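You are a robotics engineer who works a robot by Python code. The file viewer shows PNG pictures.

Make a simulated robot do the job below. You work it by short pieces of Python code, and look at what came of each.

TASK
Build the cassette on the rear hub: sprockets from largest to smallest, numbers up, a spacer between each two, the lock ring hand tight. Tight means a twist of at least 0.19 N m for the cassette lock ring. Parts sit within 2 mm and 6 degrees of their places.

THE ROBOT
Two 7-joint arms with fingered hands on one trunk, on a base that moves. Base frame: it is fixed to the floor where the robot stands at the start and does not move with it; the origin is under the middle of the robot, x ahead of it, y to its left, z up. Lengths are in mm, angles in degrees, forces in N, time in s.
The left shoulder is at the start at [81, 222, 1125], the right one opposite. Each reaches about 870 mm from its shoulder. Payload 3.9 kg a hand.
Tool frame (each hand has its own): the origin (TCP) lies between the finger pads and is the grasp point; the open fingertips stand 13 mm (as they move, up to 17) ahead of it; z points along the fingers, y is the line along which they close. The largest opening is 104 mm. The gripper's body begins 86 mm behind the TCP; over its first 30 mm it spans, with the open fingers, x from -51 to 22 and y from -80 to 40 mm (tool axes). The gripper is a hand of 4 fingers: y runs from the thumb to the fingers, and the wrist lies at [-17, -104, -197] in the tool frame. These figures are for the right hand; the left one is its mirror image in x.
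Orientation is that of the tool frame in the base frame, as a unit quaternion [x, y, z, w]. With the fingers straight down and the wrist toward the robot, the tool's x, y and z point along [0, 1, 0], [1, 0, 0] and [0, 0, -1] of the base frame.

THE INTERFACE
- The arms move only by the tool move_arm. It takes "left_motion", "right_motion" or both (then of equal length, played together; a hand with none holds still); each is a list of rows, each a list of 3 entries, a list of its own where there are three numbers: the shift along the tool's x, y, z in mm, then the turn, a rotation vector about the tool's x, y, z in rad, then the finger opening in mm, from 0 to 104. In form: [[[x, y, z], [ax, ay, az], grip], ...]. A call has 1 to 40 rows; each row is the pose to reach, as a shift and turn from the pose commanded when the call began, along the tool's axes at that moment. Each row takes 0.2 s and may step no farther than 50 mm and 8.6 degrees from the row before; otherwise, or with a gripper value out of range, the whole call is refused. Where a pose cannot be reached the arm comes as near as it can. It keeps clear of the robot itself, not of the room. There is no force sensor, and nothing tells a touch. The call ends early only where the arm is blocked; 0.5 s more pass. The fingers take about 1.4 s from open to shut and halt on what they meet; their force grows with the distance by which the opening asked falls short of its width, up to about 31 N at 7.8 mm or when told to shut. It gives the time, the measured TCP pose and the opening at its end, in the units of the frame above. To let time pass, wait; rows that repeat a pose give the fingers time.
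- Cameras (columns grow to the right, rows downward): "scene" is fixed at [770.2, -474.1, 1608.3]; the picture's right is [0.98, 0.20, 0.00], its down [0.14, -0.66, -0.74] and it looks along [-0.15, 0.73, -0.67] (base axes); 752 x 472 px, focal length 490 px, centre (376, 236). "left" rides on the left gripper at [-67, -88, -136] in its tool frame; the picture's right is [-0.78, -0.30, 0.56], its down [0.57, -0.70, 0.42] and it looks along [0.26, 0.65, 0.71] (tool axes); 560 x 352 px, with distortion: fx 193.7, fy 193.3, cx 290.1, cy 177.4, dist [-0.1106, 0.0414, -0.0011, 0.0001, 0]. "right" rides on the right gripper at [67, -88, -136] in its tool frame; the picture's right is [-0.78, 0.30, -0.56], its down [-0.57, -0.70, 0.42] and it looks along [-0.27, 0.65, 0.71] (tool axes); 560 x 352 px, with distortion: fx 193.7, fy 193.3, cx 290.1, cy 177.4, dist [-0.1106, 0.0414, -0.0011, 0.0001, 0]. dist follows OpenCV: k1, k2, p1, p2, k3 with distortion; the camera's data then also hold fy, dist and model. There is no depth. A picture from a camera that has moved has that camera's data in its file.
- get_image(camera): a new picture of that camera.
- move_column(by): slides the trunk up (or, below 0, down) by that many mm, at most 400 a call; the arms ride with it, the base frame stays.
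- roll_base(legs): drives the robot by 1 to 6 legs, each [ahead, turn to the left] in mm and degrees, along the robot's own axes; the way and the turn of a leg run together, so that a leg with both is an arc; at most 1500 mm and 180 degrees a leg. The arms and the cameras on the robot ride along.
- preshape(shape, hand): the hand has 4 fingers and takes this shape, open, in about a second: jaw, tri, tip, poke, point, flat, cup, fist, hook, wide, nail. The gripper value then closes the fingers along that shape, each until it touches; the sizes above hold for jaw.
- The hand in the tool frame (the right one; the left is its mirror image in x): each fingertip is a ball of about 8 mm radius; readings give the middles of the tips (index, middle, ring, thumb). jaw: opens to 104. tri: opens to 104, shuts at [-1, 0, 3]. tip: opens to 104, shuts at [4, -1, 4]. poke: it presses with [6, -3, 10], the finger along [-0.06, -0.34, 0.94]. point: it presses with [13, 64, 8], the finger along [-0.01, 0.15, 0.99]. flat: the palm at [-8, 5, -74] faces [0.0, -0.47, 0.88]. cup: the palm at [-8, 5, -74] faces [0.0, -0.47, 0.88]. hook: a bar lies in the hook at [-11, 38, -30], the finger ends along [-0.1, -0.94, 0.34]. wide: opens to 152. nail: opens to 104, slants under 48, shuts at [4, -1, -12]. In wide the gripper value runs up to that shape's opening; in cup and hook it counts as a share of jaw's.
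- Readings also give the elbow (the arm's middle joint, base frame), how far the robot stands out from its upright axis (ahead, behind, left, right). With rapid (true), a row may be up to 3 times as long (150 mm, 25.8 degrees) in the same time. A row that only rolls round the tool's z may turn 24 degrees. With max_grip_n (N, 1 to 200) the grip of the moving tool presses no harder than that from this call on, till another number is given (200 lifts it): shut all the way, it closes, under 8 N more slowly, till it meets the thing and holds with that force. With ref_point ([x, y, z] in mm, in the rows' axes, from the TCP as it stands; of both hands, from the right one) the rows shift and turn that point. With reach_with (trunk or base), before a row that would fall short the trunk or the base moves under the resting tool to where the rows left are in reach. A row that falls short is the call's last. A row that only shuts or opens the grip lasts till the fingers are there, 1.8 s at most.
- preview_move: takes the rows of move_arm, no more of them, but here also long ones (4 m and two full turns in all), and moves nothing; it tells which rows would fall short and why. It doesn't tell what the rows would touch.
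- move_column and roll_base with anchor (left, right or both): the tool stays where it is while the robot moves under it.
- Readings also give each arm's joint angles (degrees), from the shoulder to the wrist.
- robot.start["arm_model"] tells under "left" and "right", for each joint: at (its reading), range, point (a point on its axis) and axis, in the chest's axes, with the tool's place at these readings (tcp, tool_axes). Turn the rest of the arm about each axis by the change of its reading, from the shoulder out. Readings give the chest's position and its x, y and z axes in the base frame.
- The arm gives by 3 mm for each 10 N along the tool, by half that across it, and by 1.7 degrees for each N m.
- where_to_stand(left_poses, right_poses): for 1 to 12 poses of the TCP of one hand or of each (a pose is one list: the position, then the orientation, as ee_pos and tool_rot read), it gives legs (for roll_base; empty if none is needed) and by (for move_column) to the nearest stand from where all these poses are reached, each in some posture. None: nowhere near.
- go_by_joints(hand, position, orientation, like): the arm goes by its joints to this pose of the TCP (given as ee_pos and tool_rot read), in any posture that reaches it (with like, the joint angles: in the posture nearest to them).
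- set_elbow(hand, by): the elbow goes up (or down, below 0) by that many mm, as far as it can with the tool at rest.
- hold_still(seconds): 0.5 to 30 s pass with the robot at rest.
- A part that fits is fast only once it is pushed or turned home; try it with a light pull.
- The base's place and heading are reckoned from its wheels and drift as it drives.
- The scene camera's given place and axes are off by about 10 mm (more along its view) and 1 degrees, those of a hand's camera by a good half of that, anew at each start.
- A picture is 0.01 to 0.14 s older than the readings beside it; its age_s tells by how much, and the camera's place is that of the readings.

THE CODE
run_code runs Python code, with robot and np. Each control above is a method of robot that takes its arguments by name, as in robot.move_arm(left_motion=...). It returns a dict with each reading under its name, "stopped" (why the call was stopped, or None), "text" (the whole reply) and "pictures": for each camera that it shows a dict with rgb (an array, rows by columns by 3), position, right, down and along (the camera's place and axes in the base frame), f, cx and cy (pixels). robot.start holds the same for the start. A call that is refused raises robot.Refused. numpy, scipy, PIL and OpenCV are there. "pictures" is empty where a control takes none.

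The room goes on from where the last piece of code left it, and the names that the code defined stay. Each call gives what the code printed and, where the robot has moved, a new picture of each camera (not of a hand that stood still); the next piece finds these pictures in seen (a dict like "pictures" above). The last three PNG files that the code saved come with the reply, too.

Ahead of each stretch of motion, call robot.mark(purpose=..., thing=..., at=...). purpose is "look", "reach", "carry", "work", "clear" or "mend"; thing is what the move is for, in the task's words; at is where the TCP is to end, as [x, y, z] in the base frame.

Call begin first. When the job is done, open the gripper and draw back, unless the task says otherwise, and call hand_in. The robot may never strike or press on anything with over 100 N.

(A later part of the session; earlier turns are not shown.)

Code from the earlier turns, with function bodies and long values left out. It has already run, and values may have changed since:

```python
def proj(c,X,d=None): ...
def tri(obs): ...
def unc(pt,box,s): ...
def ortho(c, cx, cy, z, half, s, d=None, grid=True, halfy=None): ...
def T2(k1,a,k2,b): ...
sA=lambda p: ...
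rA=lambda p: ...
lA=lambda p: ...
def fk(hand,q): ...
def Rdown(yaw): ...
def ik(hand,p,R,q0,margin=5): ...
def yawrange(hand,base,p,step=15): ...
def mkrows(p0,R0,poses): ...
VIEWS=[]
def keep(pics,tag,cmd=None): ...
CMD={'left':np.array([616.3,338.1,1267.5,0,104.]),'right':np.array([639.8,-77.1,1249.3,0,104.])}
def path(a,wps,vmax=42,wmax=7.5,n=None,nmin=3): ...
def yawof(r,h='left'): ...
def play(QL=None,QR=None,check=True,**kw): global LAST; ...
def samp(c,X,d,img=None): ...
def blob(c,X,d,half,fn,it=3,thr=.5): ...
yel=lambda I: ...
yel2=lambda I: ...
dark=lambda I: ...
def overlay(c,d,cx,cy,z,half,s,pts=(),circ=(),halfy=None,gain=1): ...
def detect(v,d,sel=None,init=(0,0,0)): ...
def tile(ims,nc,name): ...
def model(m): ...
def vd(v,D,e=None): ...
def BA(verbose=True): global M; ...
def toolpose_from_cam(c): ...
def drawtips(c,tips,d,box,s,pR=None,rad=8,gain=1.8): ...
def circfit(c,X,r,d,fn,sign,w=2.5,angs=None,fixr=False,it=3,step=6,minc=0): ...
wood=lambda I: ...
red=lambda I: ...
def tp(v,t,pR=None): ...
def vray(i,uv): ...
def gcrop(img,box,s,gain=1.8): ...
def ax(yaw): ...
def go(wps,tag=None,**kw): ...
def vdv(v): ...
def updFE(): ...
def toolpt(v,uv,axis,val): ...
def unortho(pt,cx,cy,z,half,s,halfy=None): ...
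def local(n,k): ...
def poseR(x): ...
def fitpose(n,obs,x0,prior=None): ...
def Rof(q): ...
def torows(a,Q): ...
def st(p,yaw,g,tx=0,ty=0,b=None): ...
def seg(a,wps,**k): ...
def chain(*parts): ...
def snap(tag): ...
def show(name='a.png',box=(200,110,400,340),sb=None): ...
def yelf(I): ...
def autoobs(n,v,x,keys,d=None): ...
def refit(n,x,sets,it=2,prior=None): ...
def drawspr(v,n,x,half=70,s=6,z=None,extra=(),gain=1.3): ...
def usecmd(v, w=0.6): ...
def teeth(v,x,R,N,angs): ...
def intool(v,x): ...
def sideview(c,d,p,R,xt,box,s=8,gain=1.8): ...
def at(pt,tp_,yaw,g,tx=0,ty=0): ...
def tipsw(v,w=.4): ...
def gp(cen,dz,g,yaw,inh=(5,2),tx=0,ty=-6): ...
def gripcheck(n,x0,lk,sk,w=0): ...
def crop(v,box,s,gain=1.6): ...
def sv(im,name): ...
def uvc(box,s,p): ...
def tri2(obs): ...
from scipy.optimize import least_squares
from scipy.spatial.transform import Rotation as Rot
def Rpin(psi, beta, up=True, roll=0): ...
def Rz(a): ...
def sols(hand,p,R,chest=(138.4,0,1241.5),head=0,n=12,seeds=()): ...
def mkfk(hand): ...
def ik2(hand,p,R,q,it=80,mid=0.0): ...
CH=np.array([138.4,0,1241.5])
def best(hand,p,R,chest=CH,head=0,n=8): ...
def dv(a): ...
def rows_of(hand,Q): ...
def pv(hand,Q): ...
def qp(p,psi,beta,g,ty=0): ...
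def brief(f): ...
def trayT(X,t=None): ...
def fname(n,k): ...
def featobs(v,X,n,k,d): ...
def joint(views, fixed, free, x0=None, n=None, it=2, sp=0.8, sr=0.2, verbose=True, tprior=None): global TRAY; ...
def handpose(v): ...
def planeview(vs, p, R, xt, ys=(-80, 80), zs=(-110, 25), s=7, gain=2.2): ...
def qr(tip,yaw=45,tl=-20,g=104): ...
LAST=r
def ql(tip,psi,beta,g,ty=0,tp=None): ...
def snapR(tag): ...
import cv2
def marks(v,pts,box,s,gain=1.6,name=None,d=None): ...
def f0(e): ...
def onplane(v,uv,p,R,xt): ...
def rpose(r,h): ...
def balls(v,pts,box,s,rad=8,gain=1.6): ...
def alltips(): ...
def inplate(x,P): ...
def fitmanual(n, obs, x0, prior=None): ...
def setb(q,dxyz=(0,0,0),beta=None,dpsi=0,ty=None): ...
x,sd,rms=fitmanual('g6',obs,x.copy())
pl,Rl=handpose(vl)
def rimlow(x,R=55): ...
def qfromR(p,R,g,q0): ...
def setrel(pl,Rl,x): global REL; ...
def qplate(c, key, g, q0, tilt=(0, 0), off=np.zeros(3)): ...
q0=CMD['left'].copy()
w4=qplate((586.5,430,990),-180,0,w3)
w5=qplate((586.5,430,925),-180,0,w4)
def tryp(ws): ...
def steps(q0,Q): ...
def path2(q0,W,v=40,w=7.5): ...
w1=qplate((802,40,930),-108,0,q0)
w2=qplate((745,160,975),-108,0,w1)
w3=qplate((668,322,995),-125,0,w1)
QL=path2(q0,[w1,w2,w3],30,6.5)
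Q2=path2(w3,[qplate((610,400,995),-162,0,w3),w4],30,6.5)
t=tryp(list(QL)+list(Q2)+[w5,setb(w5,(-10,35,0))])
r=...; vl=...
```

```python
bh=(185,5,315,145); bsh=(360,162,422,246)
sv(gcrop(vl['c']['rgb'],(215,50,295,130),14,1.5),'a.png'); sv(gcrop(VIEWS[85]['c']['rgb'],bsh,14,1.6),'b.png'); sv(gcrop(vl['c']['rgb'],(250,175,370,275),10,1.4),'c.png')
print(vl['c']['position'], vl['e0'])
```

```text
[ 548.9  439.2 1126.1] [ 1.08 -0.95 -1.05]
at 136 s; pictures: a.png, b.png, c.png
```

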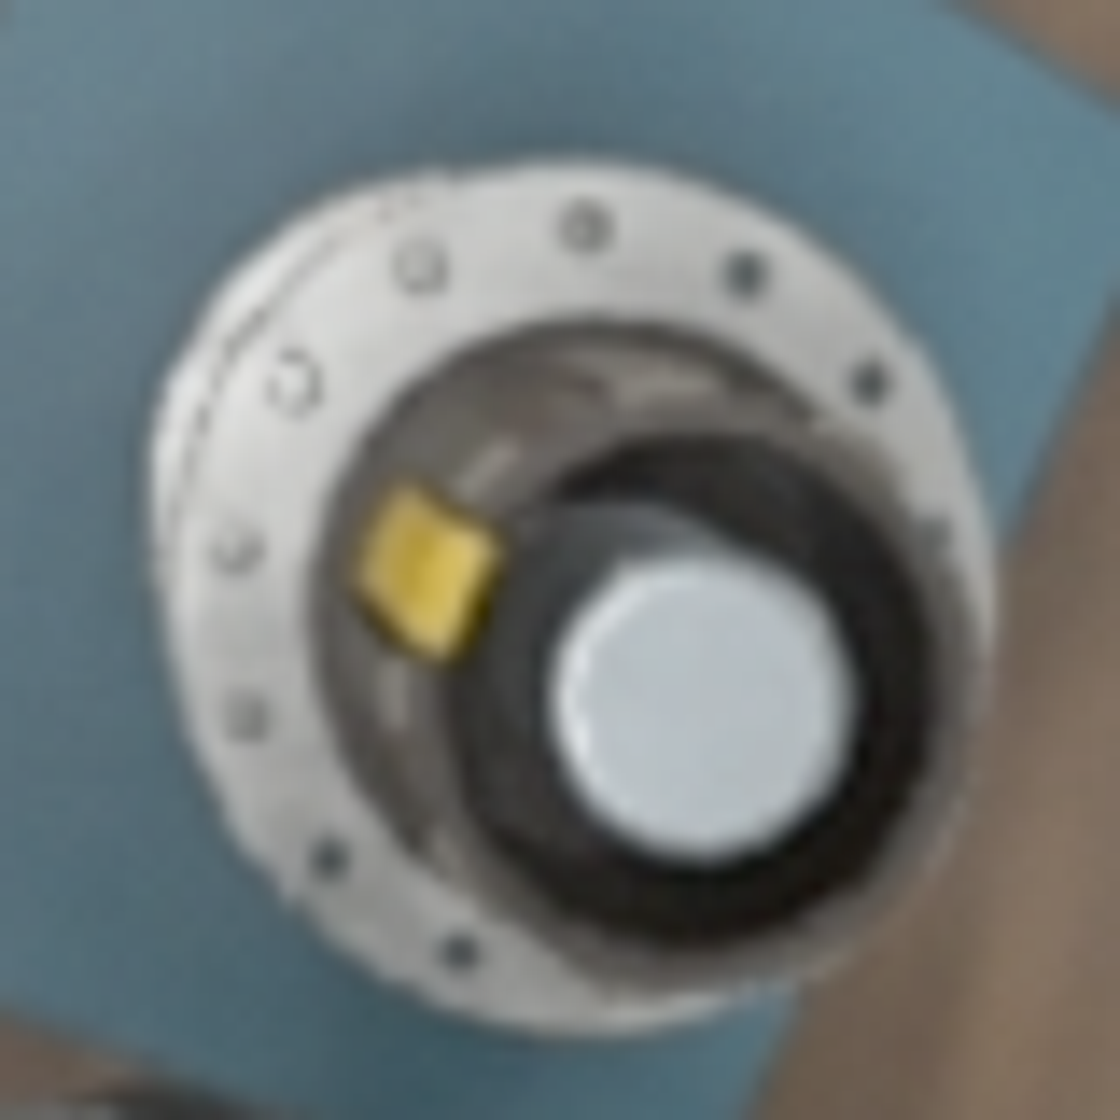

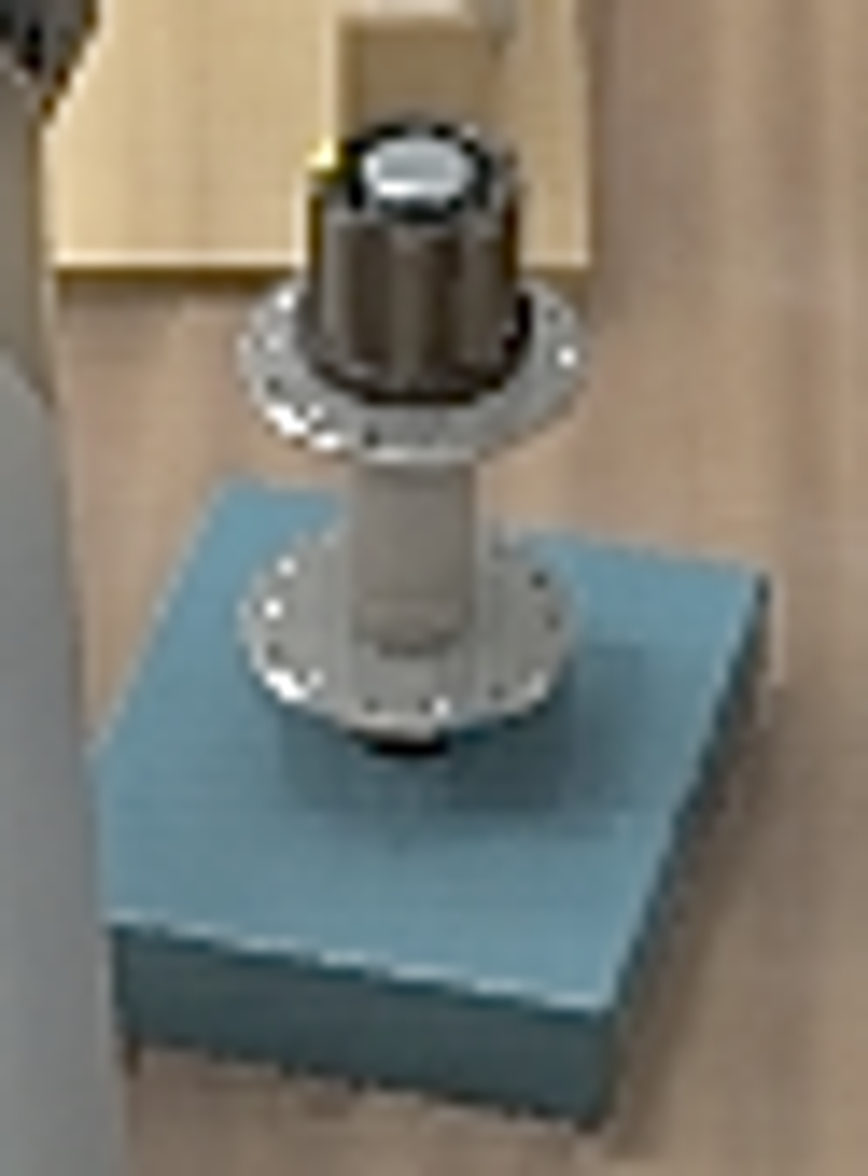

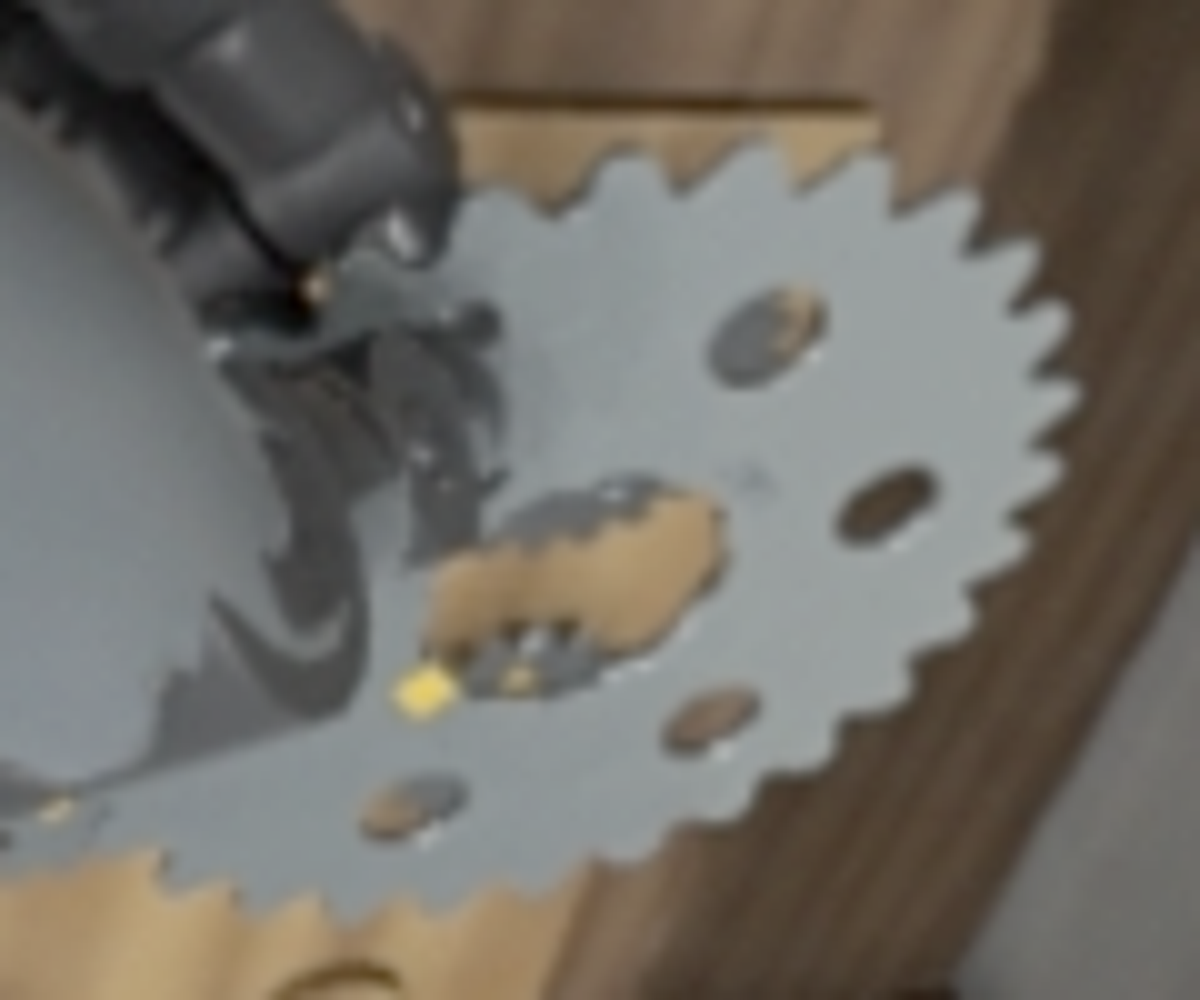

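```python
s85=VIEWS[85]; s87=VIEWS[87]; v86=VIEWS[86]
bA=(215,50,295,130); bF=(0,0,560,352); b87=(350,150,470,260); bP=(250,175,370,275)
holes=[(458,952),(328,860),(244,720),(236,548),(296,384),(420,264),(587,226),(745,274),(869,382)]
blkL=[(681,47),(899,182),(792,417),(587,341)]
blkS=[(s85,uvc(bsh,14,(222,478))),(s85,uvc(bsh,14,(768,568))),(s85,uvc(bsh,14,(604,1012))),(s87,uvc(b87,9,(107,690)))]
plateobs=[(v86,'y',uvc(bP,10,(425,691))),(v86,0,uvc(bP,10,(415,810))),(v86,1,uvc(bP,10,(713,724))),(v86,2,uvc(bP,10,(888,508))),(v86,3,uvc(bP,10,(767,338))),
  (s87,'y',uvc(b87,9,(567,464))),(s87,5,uvc(b87,9,(470,447))),(s87,0,uvc(b87,9,(589,531))),(s87,1,uvc(b87,9,(751,504))),(s87,2,uvc(b87,9,(783,398))),(s87,3,uvc(b87,9,(663,320)))]
dL=vdv(v86); dS=vdv(s85)
def f(z):
    cx,cy,zs,zf,rh,ph=z[:6]; d=dL+np.r_[z[6:9],np.radians(z[9:12])]; bx,by,bz,ba,bw,bh_=z[12:18]; xp=z[18:24]; r=[]
    r.append((proj(v86['c'],np.array([cx,cy,zs]),d)[0]-uvc(bA,14,(701,708)))/0.15)
    r.append((proj(s85['c'],np.array([cx,cy,zs]),dS)[0]-uvc(bsh,14,(418,172)))/0.2)
    r.append((proj(s85['c'],np.array([cx,cy,zf]),dS)[0]-uvc(bsh,14,(415,352)))/0.4)
    for k,h in enumerate(holes): r.append((proj(v86['c'],np.array([cx,cy,zf])+rh*dv(ph-22.5*k),d)[0]-uvc(bA,14,h))/0.25)
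    for k,(sx,sy) in enumerate(((-1,1),(1,1),(1,-1),(-1,-1))):
        P=np.array([bx,by,bz])+Rz(ba)@np.array([sx*bw,sy*bh_,0])
        r.append((proj(v86['c'],P,d)[0]-uvc(bF,3,blkL[k]))/0.5); r.append((proj(s85['c'],P,dS)[0]-blkS[k][1])/0.4)
    for v,k,uv in plateobs: r.append((proj(v['c'],xp[:3]+poseR(xp)@local('g6',k),d if v is v86 else dS)[0]-uv)/0.25)
    r.append(z[6:9]/1.2); r.append(z[9:12]/0.35)
    return np.concatenate(r)
z0=np.r_[586.5,430,964,922,24,270,np.zeros(6),586,430,848,0,45,50,668,322,995,-125,0,0]
s=least_squares(f,z0); z=s.x; sd=np.sqrt(np.diag(np.linalg.inv(s.jac.T@s.jac)))
print('hub',z[:6],sd[:6]); print('view',z[6:12]); print('block',z[12:18]); print('plate',z[18:],sd[18:]); print(np.round(s.fun,1))
v86['d']=dL+np.r_[z[6:9],np.radians(z[9:12])]
HUB=z[:3].copy(); ZF=z[3]; x=z[18:].copy()
pl,Rl=handpose(v86); print('true-cmd',pl-CMD['left'][:3],np.degrees(Rot.from_matrix(Rof(CMD['left']).T@Rl).as_rotvec()))
tl2=np.array(LAST['left_fingertips'])@Rl.T+pl; print(inplate(x,tl2))
print('centre in tool',Rl.T@(x[:3]-pl),'normal in tool',Rl.T@poseR(x)[:,2])
def circ(v,im,box,s,c,r,col=(255,0,0),a0=0,a1=360):
    uv=proj(v['c'],np.array([np.array(c)+r*dv(a) for a in np.linspace(a0,a1,90)]),v.get('d',vdv(v)))
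    cv2.polylines(im,[(((uv+0.5-box[:2])*s)*16).astype(np.int32)],False,col,1,cv2.LINE_AA,4)
def orth2(v,c,half=32,s=16,gain=1.6,rs=(10,14,16.4,17.6,20,28)):
    g=np.arange(-half,half,1/s); A,B=np.meshgrid(g,-g); P=np.array(c)+np.stack([A,B,0*A],-1)
    uv=proj(v['c'],P.reshape(-1,3),v.get('d',vdv(v)))
    im=cv2.remap(v['c']['rgb'],uv[:,0].reshape(A.shape).astype('f4'),uv[:,1].reshape(A.shape).astype('f4'),cv2.INTER_CUBIC)
    im=np.clip(im.astype(float)*gain,0,255).astype('u1').copy(); m=int(half*s)
    for r_ in rs: cv2.circle(im,(m,m),int(r_*s),(255,0,0),1,cv2.LINE_AA)
    for a in range(0,360,10):
        cv2.line(im,(int(m+np.cos(np.radians(a))*(half-3)*s),int(m-np.sin(np.radians(a))*(half-3)*s)),(int(m+np.cos(np.radians(a))*(half-(0 if a%90 else 30))*s),int(m-np.sin(np.radians(a))*(half-(0 if a%90 else 30))*s)),(0,255,0),1)
    return im
sv(orth2(v86,HUB+[0,0,-2]),'a.png'); sv(orth2(v86,[HUB[0],HUB[1],ZF+3]),'b.png')
```

```text
hub [587.5  430.34 961.37 936.63  24.83 253.51] [0.36 1.24 0.97 1.25 0.19 0.25]
view [ 3.04  0.29 -1.69  0.84 -0.22 -0.19]
block [585.93 432.64 845.57  -3.01  49.39  59.34]
plate [ 668.14  325.78  992.51 -123.54    3.86    1.63] [0.23 1.19 0.93 0.28 0.36 0.43]
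[  3.3   1.7   1.    3.9   0.6  -7.6 -12.6   3.3  -5.2  -1.6   2.1  -3.2   4.4  -0.2   5.2   4.    3.    7.   -1.9   3.8  -2.7  -4.4   0.  -12.2   0.7  -0.2  -0.9   0.4   0.4  -0.1  -1.4   0.8   0.2
   0.7   0.3  -0.3   0.2  -0.2  -0.3  -0.2   0.9  -0.4   0.    0.1  -0.6   0.2   0.1  -0.    0.1   0.1   0.2  -0.4  -0.4   0.5   0.5  -0.1  -0.5   0.2  -0.3   0.   -0.6   0.1   2.5   0.2  -1.4   2.4
  -0.6  -0.5]
true-cmd [-0.64  3.3   0.36] [-0.89 -0.26  0.14]
[[ 44.95 132.45  -4.5 ]
 [ 40.72 157.08  -4.83]
 [107.15 167.89  17.95]
 [ 44.24 144.09   8.73]]
centre in tool [ 8.5  -3.42 42.53] normal in tool [-0.13 -0.98 -0.18]
at 136 s; pictures: a.png, b.png
```

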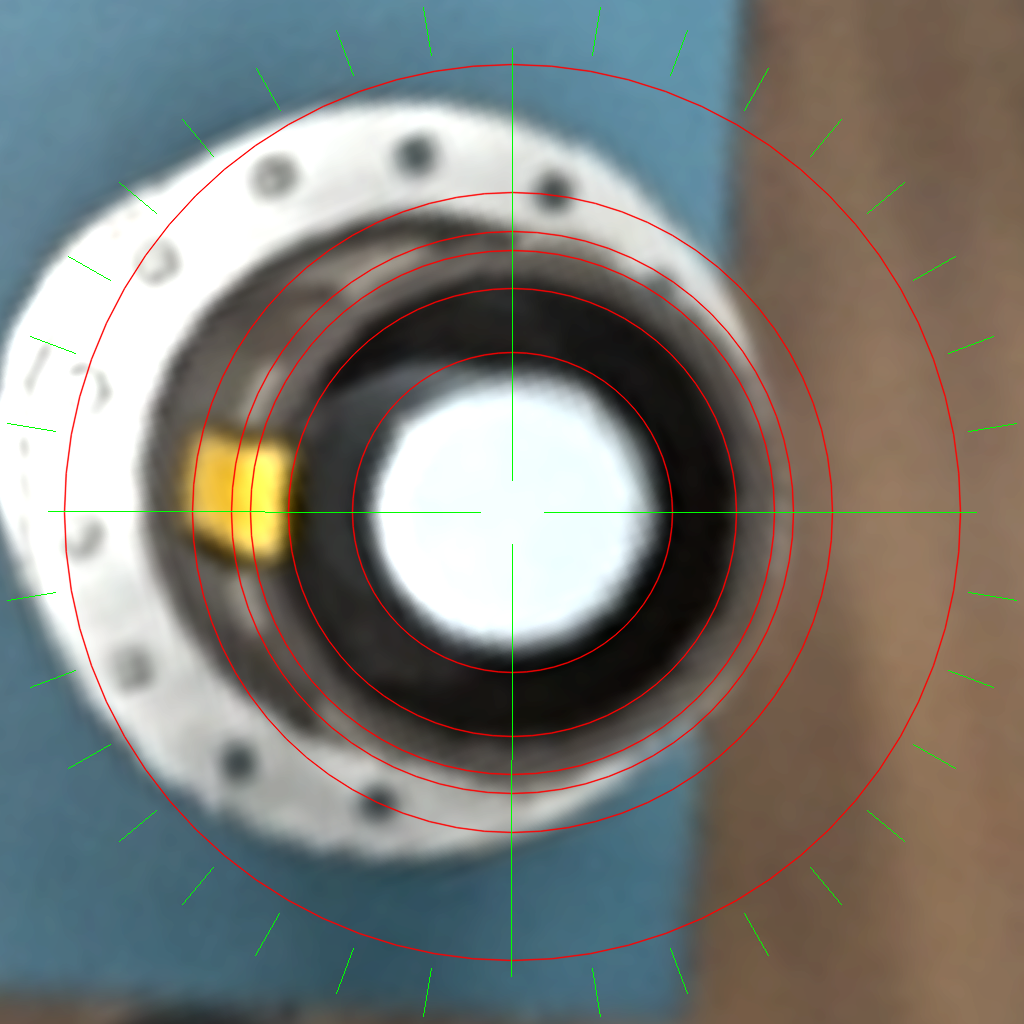

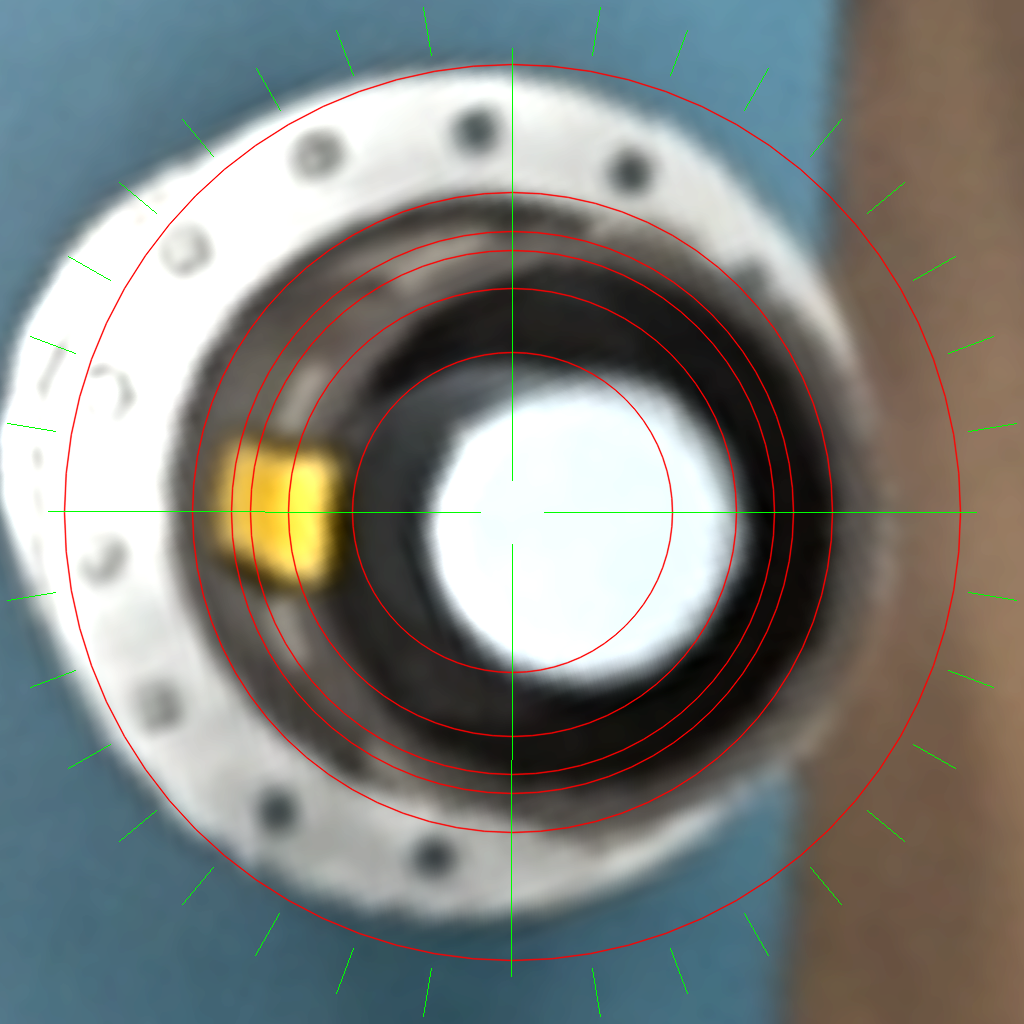

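```python
def f(z):
    cx,cy,zs,zf,rh,ph=z[:6]; d=dL+np.r_[z[6:9],np.radians(z[9:12])]; bx,by,bz,ba,bw,bh_=z[12:18]; xp=z[18:24]; r=[]
    r.append((proj(v86['c'],np.array([cx,cy,zs]),d)[0]-uvc(bA,14,(701,708)))/0.15)
    r.append((proj(s85['c'],np.array([cx,cy,zs]),dS)[0]-uvc(bsh,14,(418,172)))/0.2)
    r.append((proj(s85['c'],np.array([cx,cy,zf]),dS)[0]-uvc(bsh,14,(415,352)))/0.4)
    for k,h in enumerate(holes): r.append((proj(v86['c'],np.array([cx,cy,zf])+rh*dv(ph-z[24]*k),d)[0]-uvc(bA,14,h))/0.25)
    for k,(sx,sy) in enumerate(((-1,1),(1,1),(1,-1),(-1,-1))):
        P=np.array([bx,by,bz])+Rz(ba)@np.array([sx*bw,sy*bh_,0])
        r.append((proj(v86['c'],P,d)[0]-uvc(bF,3,blkL[k]))/0.5); r.append((proj(s85['c'],P,dS)[0]-blkS[k][1])/0.4)
    for v,k,uv in plateobs: r.append((proj(v['c'],xp[:3]+poseR(xp)@local('g6',k),d if v is v86 else dS)[0]-uv)/0.25)
    r.append(z[6:9]/1.2); r.append(z[9:12]/0.35)
    return np.concatenate(r)
s=least_squares(f,np.r_[z[:24],25.7]); z=s.x; sd=np.sqrt(np.diag(np.linalg.inv(s.jac.T@s.jac)))
print('hub',z[:6],sd[:6],z[24]); print('view',z[6:12]); print('block',z[12:18]); print('plate',z[18:24],sd[18:24]); print(np.round(s.fun,1))
v86['d']=dL+np.r_[z[6:9],np.radians(z[9:12])]
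HUB=z[:3].copy(); ZF=z[3]; x=z[18:24].copy(); HZ=z.copy()
pl,Rl=handpose(v86); print('true-cmd',pl-CMD['left'][:3],np.degrees(Rot.from_matrix(Rof(CMD['left']).T@Rl).as_rotvec()))
tl2=np.array(LAST['left_fingertips'])@Rl.T+pl; print(inplate(x,tl2))
print('centre in tool',Rl.T@(x[:3]-pl),'normal in tool',Rl.T@poseR(x)[:,2])
sv(orth2(v86,HUB+[0,0,-1],gain=1.2),'a.png'); sv(orth2(v86,[HUB[0],HUB[1],ZF+3],gain=1.2),'b.png')
# averaged scene picture of the hub, with height rings
ims=[VIEWS[i]['c']['rgb'].astype(float) for i in (63,65,67,69,71,73,75,79,83,85)]
avg=dict(cam='scene',c=dict(s85['c'],rgb=np.median(ims,0).astype('u1')))
box=(370,165,410,205); im=np.array(gcrop(avg['c']['rgb'],box,26,1.8))
for zz,rr,col in ((HUB[2],8.8,(255,0,0)),(HUB[2]-1,17.2,(0,255,0)),(ZF+3,19.5,(0,255,255)),(ZF,28.5,(255,0,255))): circ(avg,im,box,26,[HUB[0],HUB[1],zz],rr,col)
sv(im,'c.png')
```

```text
hub [587.24 428.33 964.76 929.6   24.1  265.91] [0.36 1.18 0.93 1.29 0.18 0.55] 25.542393794553178
view [ 2.09  0.24 -1.02  0.05  0.06 -0.1 ]
block [587.44 428.99 848.77  -3.15  48.84  58.64]
plate [ 668.4   323.6   994.17 -123.65    3.41    1.18] [0.23 1.15 0.9  0.28 0.35 0.42]
[ 0.3 -0.2 -0.3  0.1 -0.3 -0.1  0.   0.5  0.4  0.3  0.9 -1.1 -1.  -0.9 -0.7 -0.4  0.1  1.3 -0.9  0.9  0.2 -0.5  0.6  0.3 -0.  -0.6  0.3  0.7  0.1  0.  -0.9  1.1 -0.3  0.6  0.7 -0.6 -0.4  0.2  0.9
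 -0.5  0.8 -0.2 -0.1  0.1 -0.7 -0.   0.1 -0.1  0.1  0.3  0.2 -0.4 -0.6  0.7  0.4 -0.3 -0.3 -0.2  0.  -0.1 -0.4  0.5  1.7  0.2 -0.9  0.1  0.2 -0.3]
true-cmd [-0.18  1.19  1.25] [-0.1  -0.16 -0.12]
[[ 44.7  132.22  -4.8 ]
 [ 40.47 156.99  -5.11]
 [106.97 167.76  17.49]
 [ 44.03 143.92   8.44]]
centre in tool [ 8.44 -3.53 42.27] normal in tool [-0.13 -0.98 -0.17]
at 136 s; pictures: a.png, b.png, c.png
```

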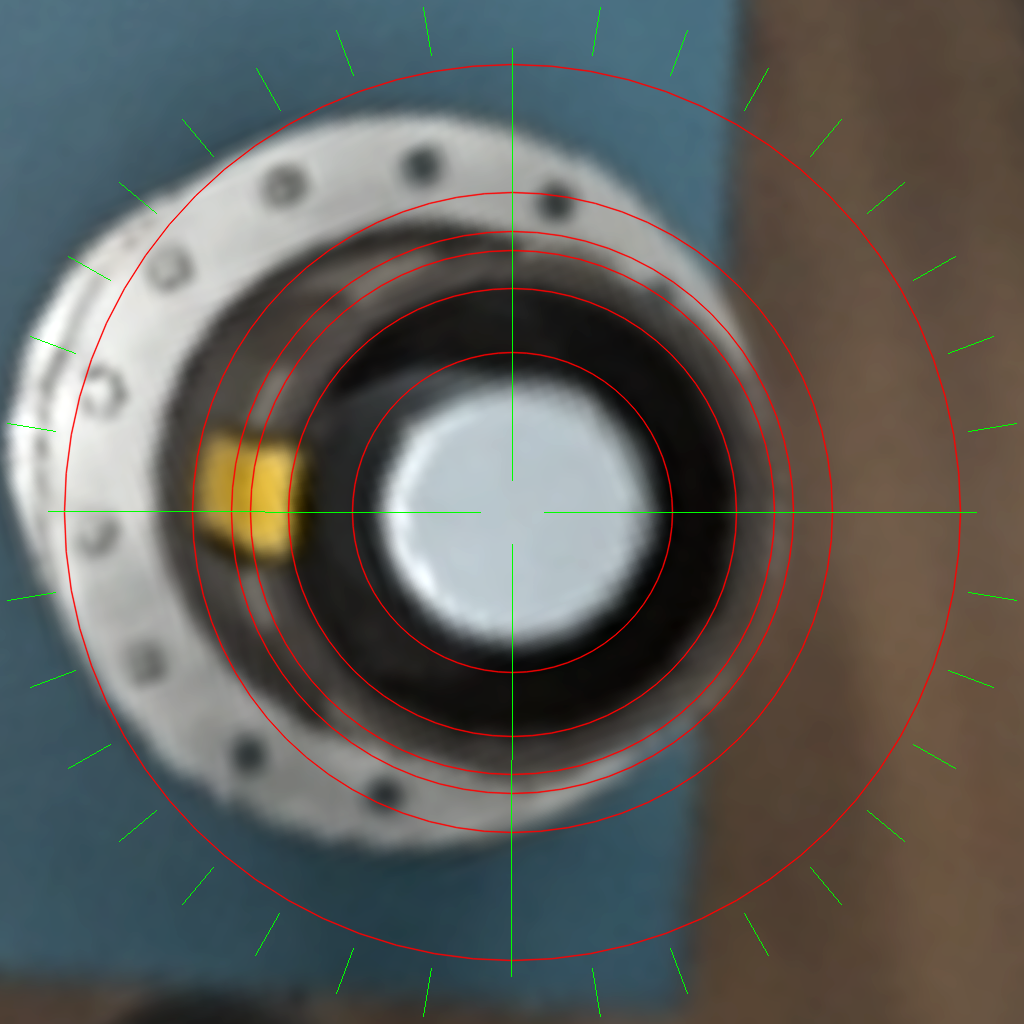

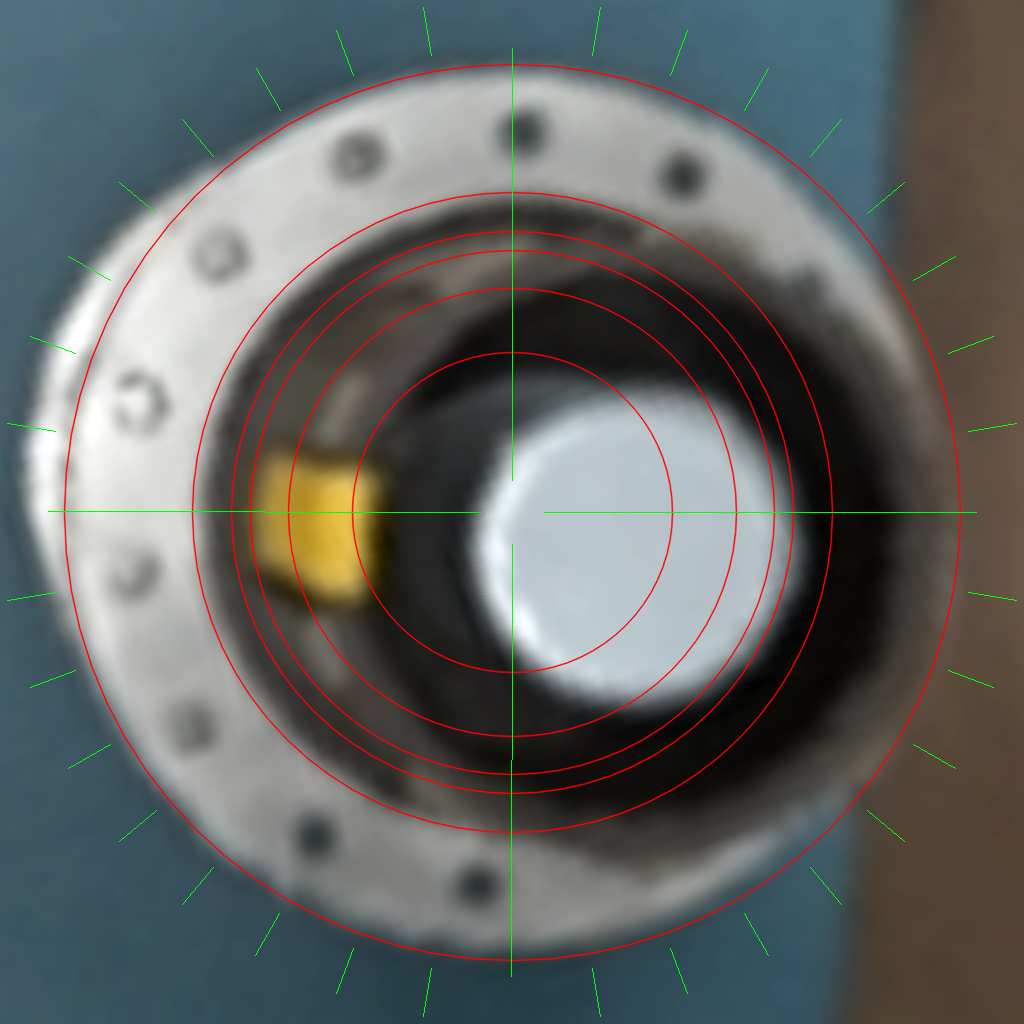

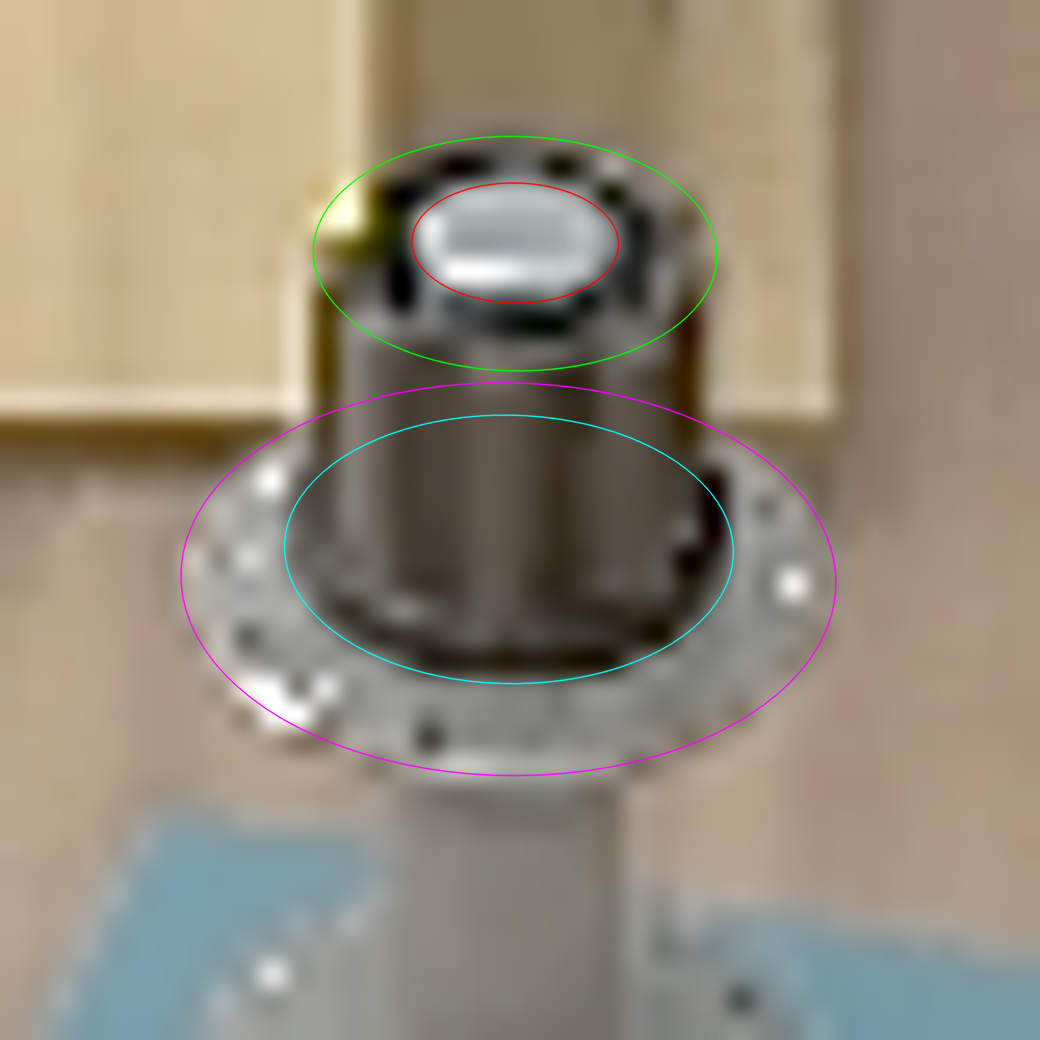

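```python
KEYH=176.9; HUB[:2]=[587.3,428.5]
setrel(pl,Rl,x); off=pl-CMD['left'][:3]; q0=CMD['left'].copy()
key=KEYH-360
wa=qplate((612,398,992),-162,0,q0,off=off); wb=qplate((588,427,985),key,0,wa,off=off); wc=qplate((HUB[0],HUB[1],973),key,0,wb,off=off); wd=qplate((HUB[0],HUB[1],935),key,0,wb,off=off)
print(np.round([wa,wb,wc,wd],1))
QL=path2(q0,[wa,wb,wc],22,6); t=tryp(list(QL)+[wd,setb(wd,(-5,35,0))]); print(len(QL),t)
if 'short' not in t:
    r=play(QL); print(r['left_joint angles'])
    snap('hover6'); vl,vs=VIEWS[-2:]; usecmd(vl,0.6)
    bP=(250,175,370,275); bH=(355,150,425,210)
    sv(gcrop(vl['c']['rgb'],bP,10,1.4),'a.png'); sv(gcrop(vs['c']['rgb'],bH,16,1.4),'b.png')
```

```text
[[ 600.5  438.2  995.7 -249.8    0.    79.4  -10.4]
 [ 592.2  468.6  988.7 -270.9    0.    79.4  -10.4]
 [ 591.5  470.1  976.7 -270.9    0.    79.4  -10.4]
 [ 591.5  470.1  938.7 -270.9    0.    79.4  -10.4]]
13 every row is in reach
t 139.3 stopped None cmd [ 591.46  470.1   976.68 -270.9     0.     79.38  -10.36] d [-1.16  1.2  -1.48] yaw 60.02 tilt [  6.48 -56.06] grip 6.0
[37.1, 99.5, -82.4, 71.0, -15.2, 73.2, -138.3]
views 88 89 cam-cmd [-2.07  0.55  0.84] rot err [-0.02 -0.17 -0.11] tips [[-7.9, 10.5, 2.8], [11.3, 6.2, 1.6], [30.2, -5.5, -63.9], [-2.2, -3.7, -0.9]]
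at 139 s; pictures: scene, left, a.png, b.png
```

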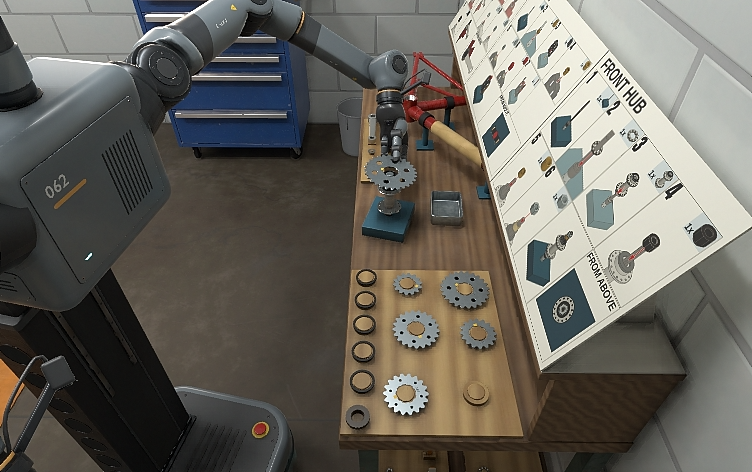

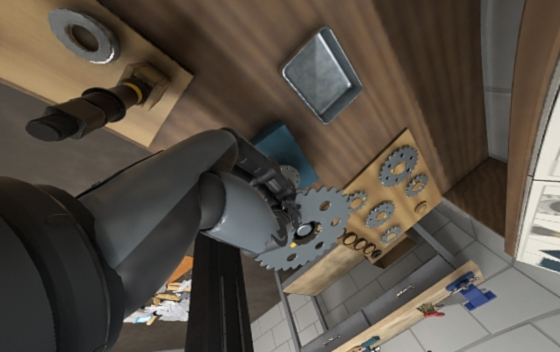

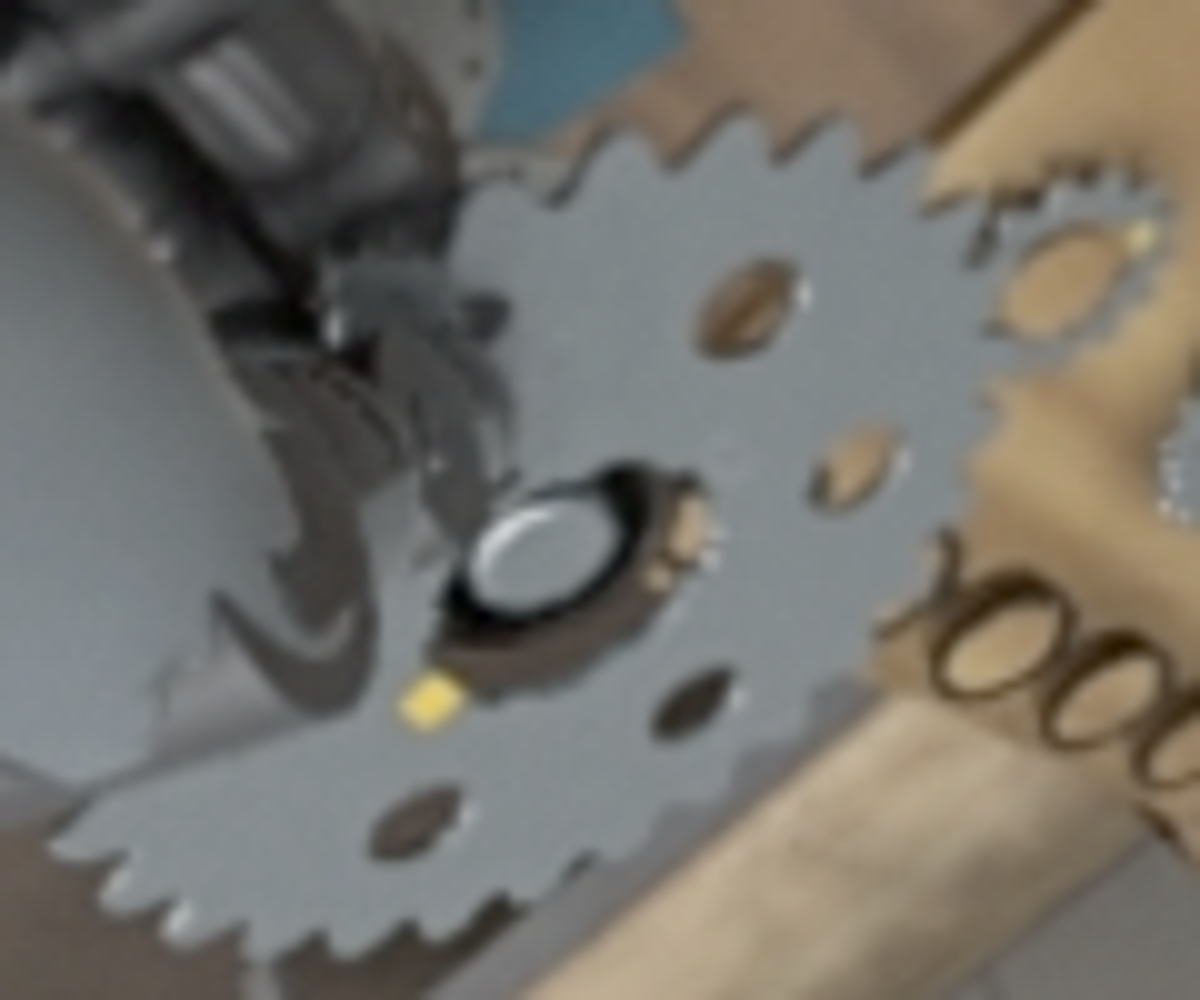

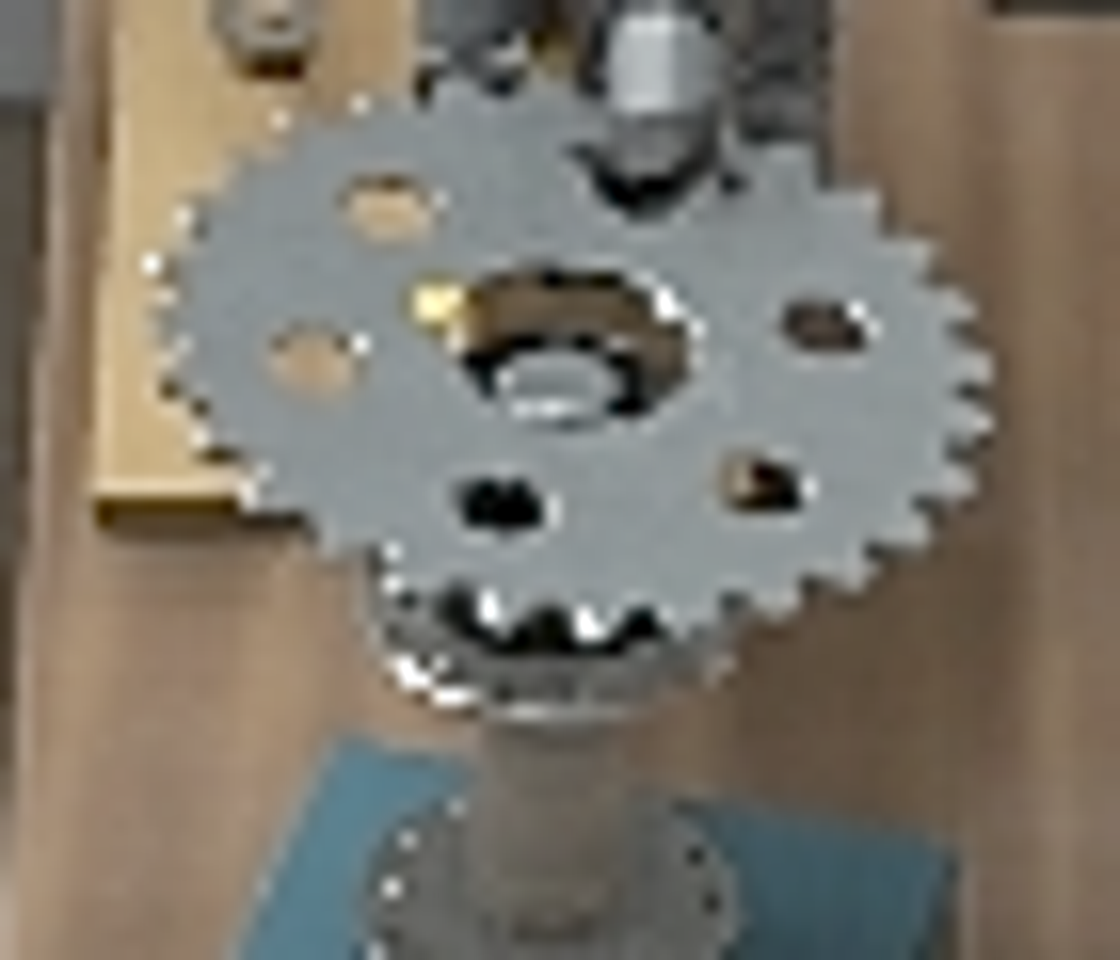

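```python
sv(gcrop(VIEWS[85]['c']['rgb'],(355,105,420,190),12,1.4),'a.png'); sv(gcrop(vl['c']['rgb'],(0,0,220,170),6,1.4),'b.png'); sv(gcrop(vs['c']['rgb'],(350,40,450,200),7,1.4),'c.png')
def hubfit(vl,vs,pobs,stud,x0,n,extra=(),sp=1.2,sr=0.3):
    d0=vdv(vl); dS=vdv(vs)
    def f(z):
        d=d0+np.r_[z[6:9],np.radians(z[9:12])]; r=[]
        for v,k,uv in pobs: r.append((proj(v['c'],z[:3]+poseR(z)@local(n,k),d if v is vl else dS)[0]-uv)/0.25)
        if stud is not None: r.append((proj(vl['c'],HUB,d)[0]-stud)/0.15)
        for P,uv,sg in extra: r.append((proj(vl['c'],P,d)[0]-uv)/sg)
        r.append(z[6:9]/sp); r.append(z[9:12]/sr); return np.concatenate(r)
    s=least_squares(f,np.r_[x0,np.zeros(6)]); z=s.x; sd=np.sqrt(np.diag(np.linalg.inv(s.jac.T@s.jac)))
    vl['d']=d0+np.r_[z[6:9],np.radians(z[9:12])]
    print('plate',z[:6],'sd',sd[:6],'\n view err',z[6:],'res',np.round(s.fun,1)); return z[:6]
pobs=[(vl,'y',uvc(bP,10,(432,700))),(vl,0,uvc(bP,10,(418,822))),(vl,1,uvc(bP,10,(695,704))),(vl,2,uvc(bP,10,(858,470))),(vl,3,uvc(bP,10,(750,307))),
 (vs,'y',uvc(bH,16,(440,304))),(vs,5,uvc(bH,16,(392,207))),(vs,0,uvc(bH,16,(313,360))),(vs,1,uvc(bH,16,(503,504))),(vs,2,uvc(bH,16,(765,484))),(vs,3,uvc(bH,16,(825,326)))]
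x=hubfit(vl,vs,pobs,uvc(bP,10,(545,558)),np.r_[HUB[:2],973,-183,0,0],'g6')
print('stud in scene pred',(proj(vs['c'],HUB,vdv(vs))[0]+0.5-bH[:2])*16)
pl,Rl=handpose(vl); print('true-cmd',pl-CMD['left'][:3]); print('centre in tool',Rl.T@(x[:3]-pl),'normal in tool',Rl.T@poseR(x)[:,2])
tl2=np.array(LAST['left_fingertips'])@Rl.T+pl; print(inplate(x,tl2))
```

```text
plate [ 589.24  430.52  971.15 -183.52    3.76    7.28] sd [0.16 0.25 0.19 0.32 0.44 0.37] 
 view err [ 0.67 -1.76 -1.46  0.19  0.18 -0.01] res [-1.  -0.2 -0.6  1.3  0.2  0.3  0.3 -0.6  0.2  0.3  0.4  0.8  0.2 -0.1  1.7  0.8  0.5  0.4 -0.7  0.2  0.2 -0.3  0.6 -0.8  0.6 -1.5 -1.2  0.6  0.6 -0. ]
stud in scene pred [557.44 388.36]
true-cmd [ 1.14  1.73 -0.33]
centre in tool [ 7.98 -2.98 40.89] normal in tool [-0.25 -0.96 -0.09]
[[ 43.06  72.02  -5.57]
 [ 40.03  99.15  -6.06]
 [106.95 109.76   6.6 ]
 [ 42.44  84.61   7.06]]
at 139 s; pictures: a.png, b.png, c.png
```

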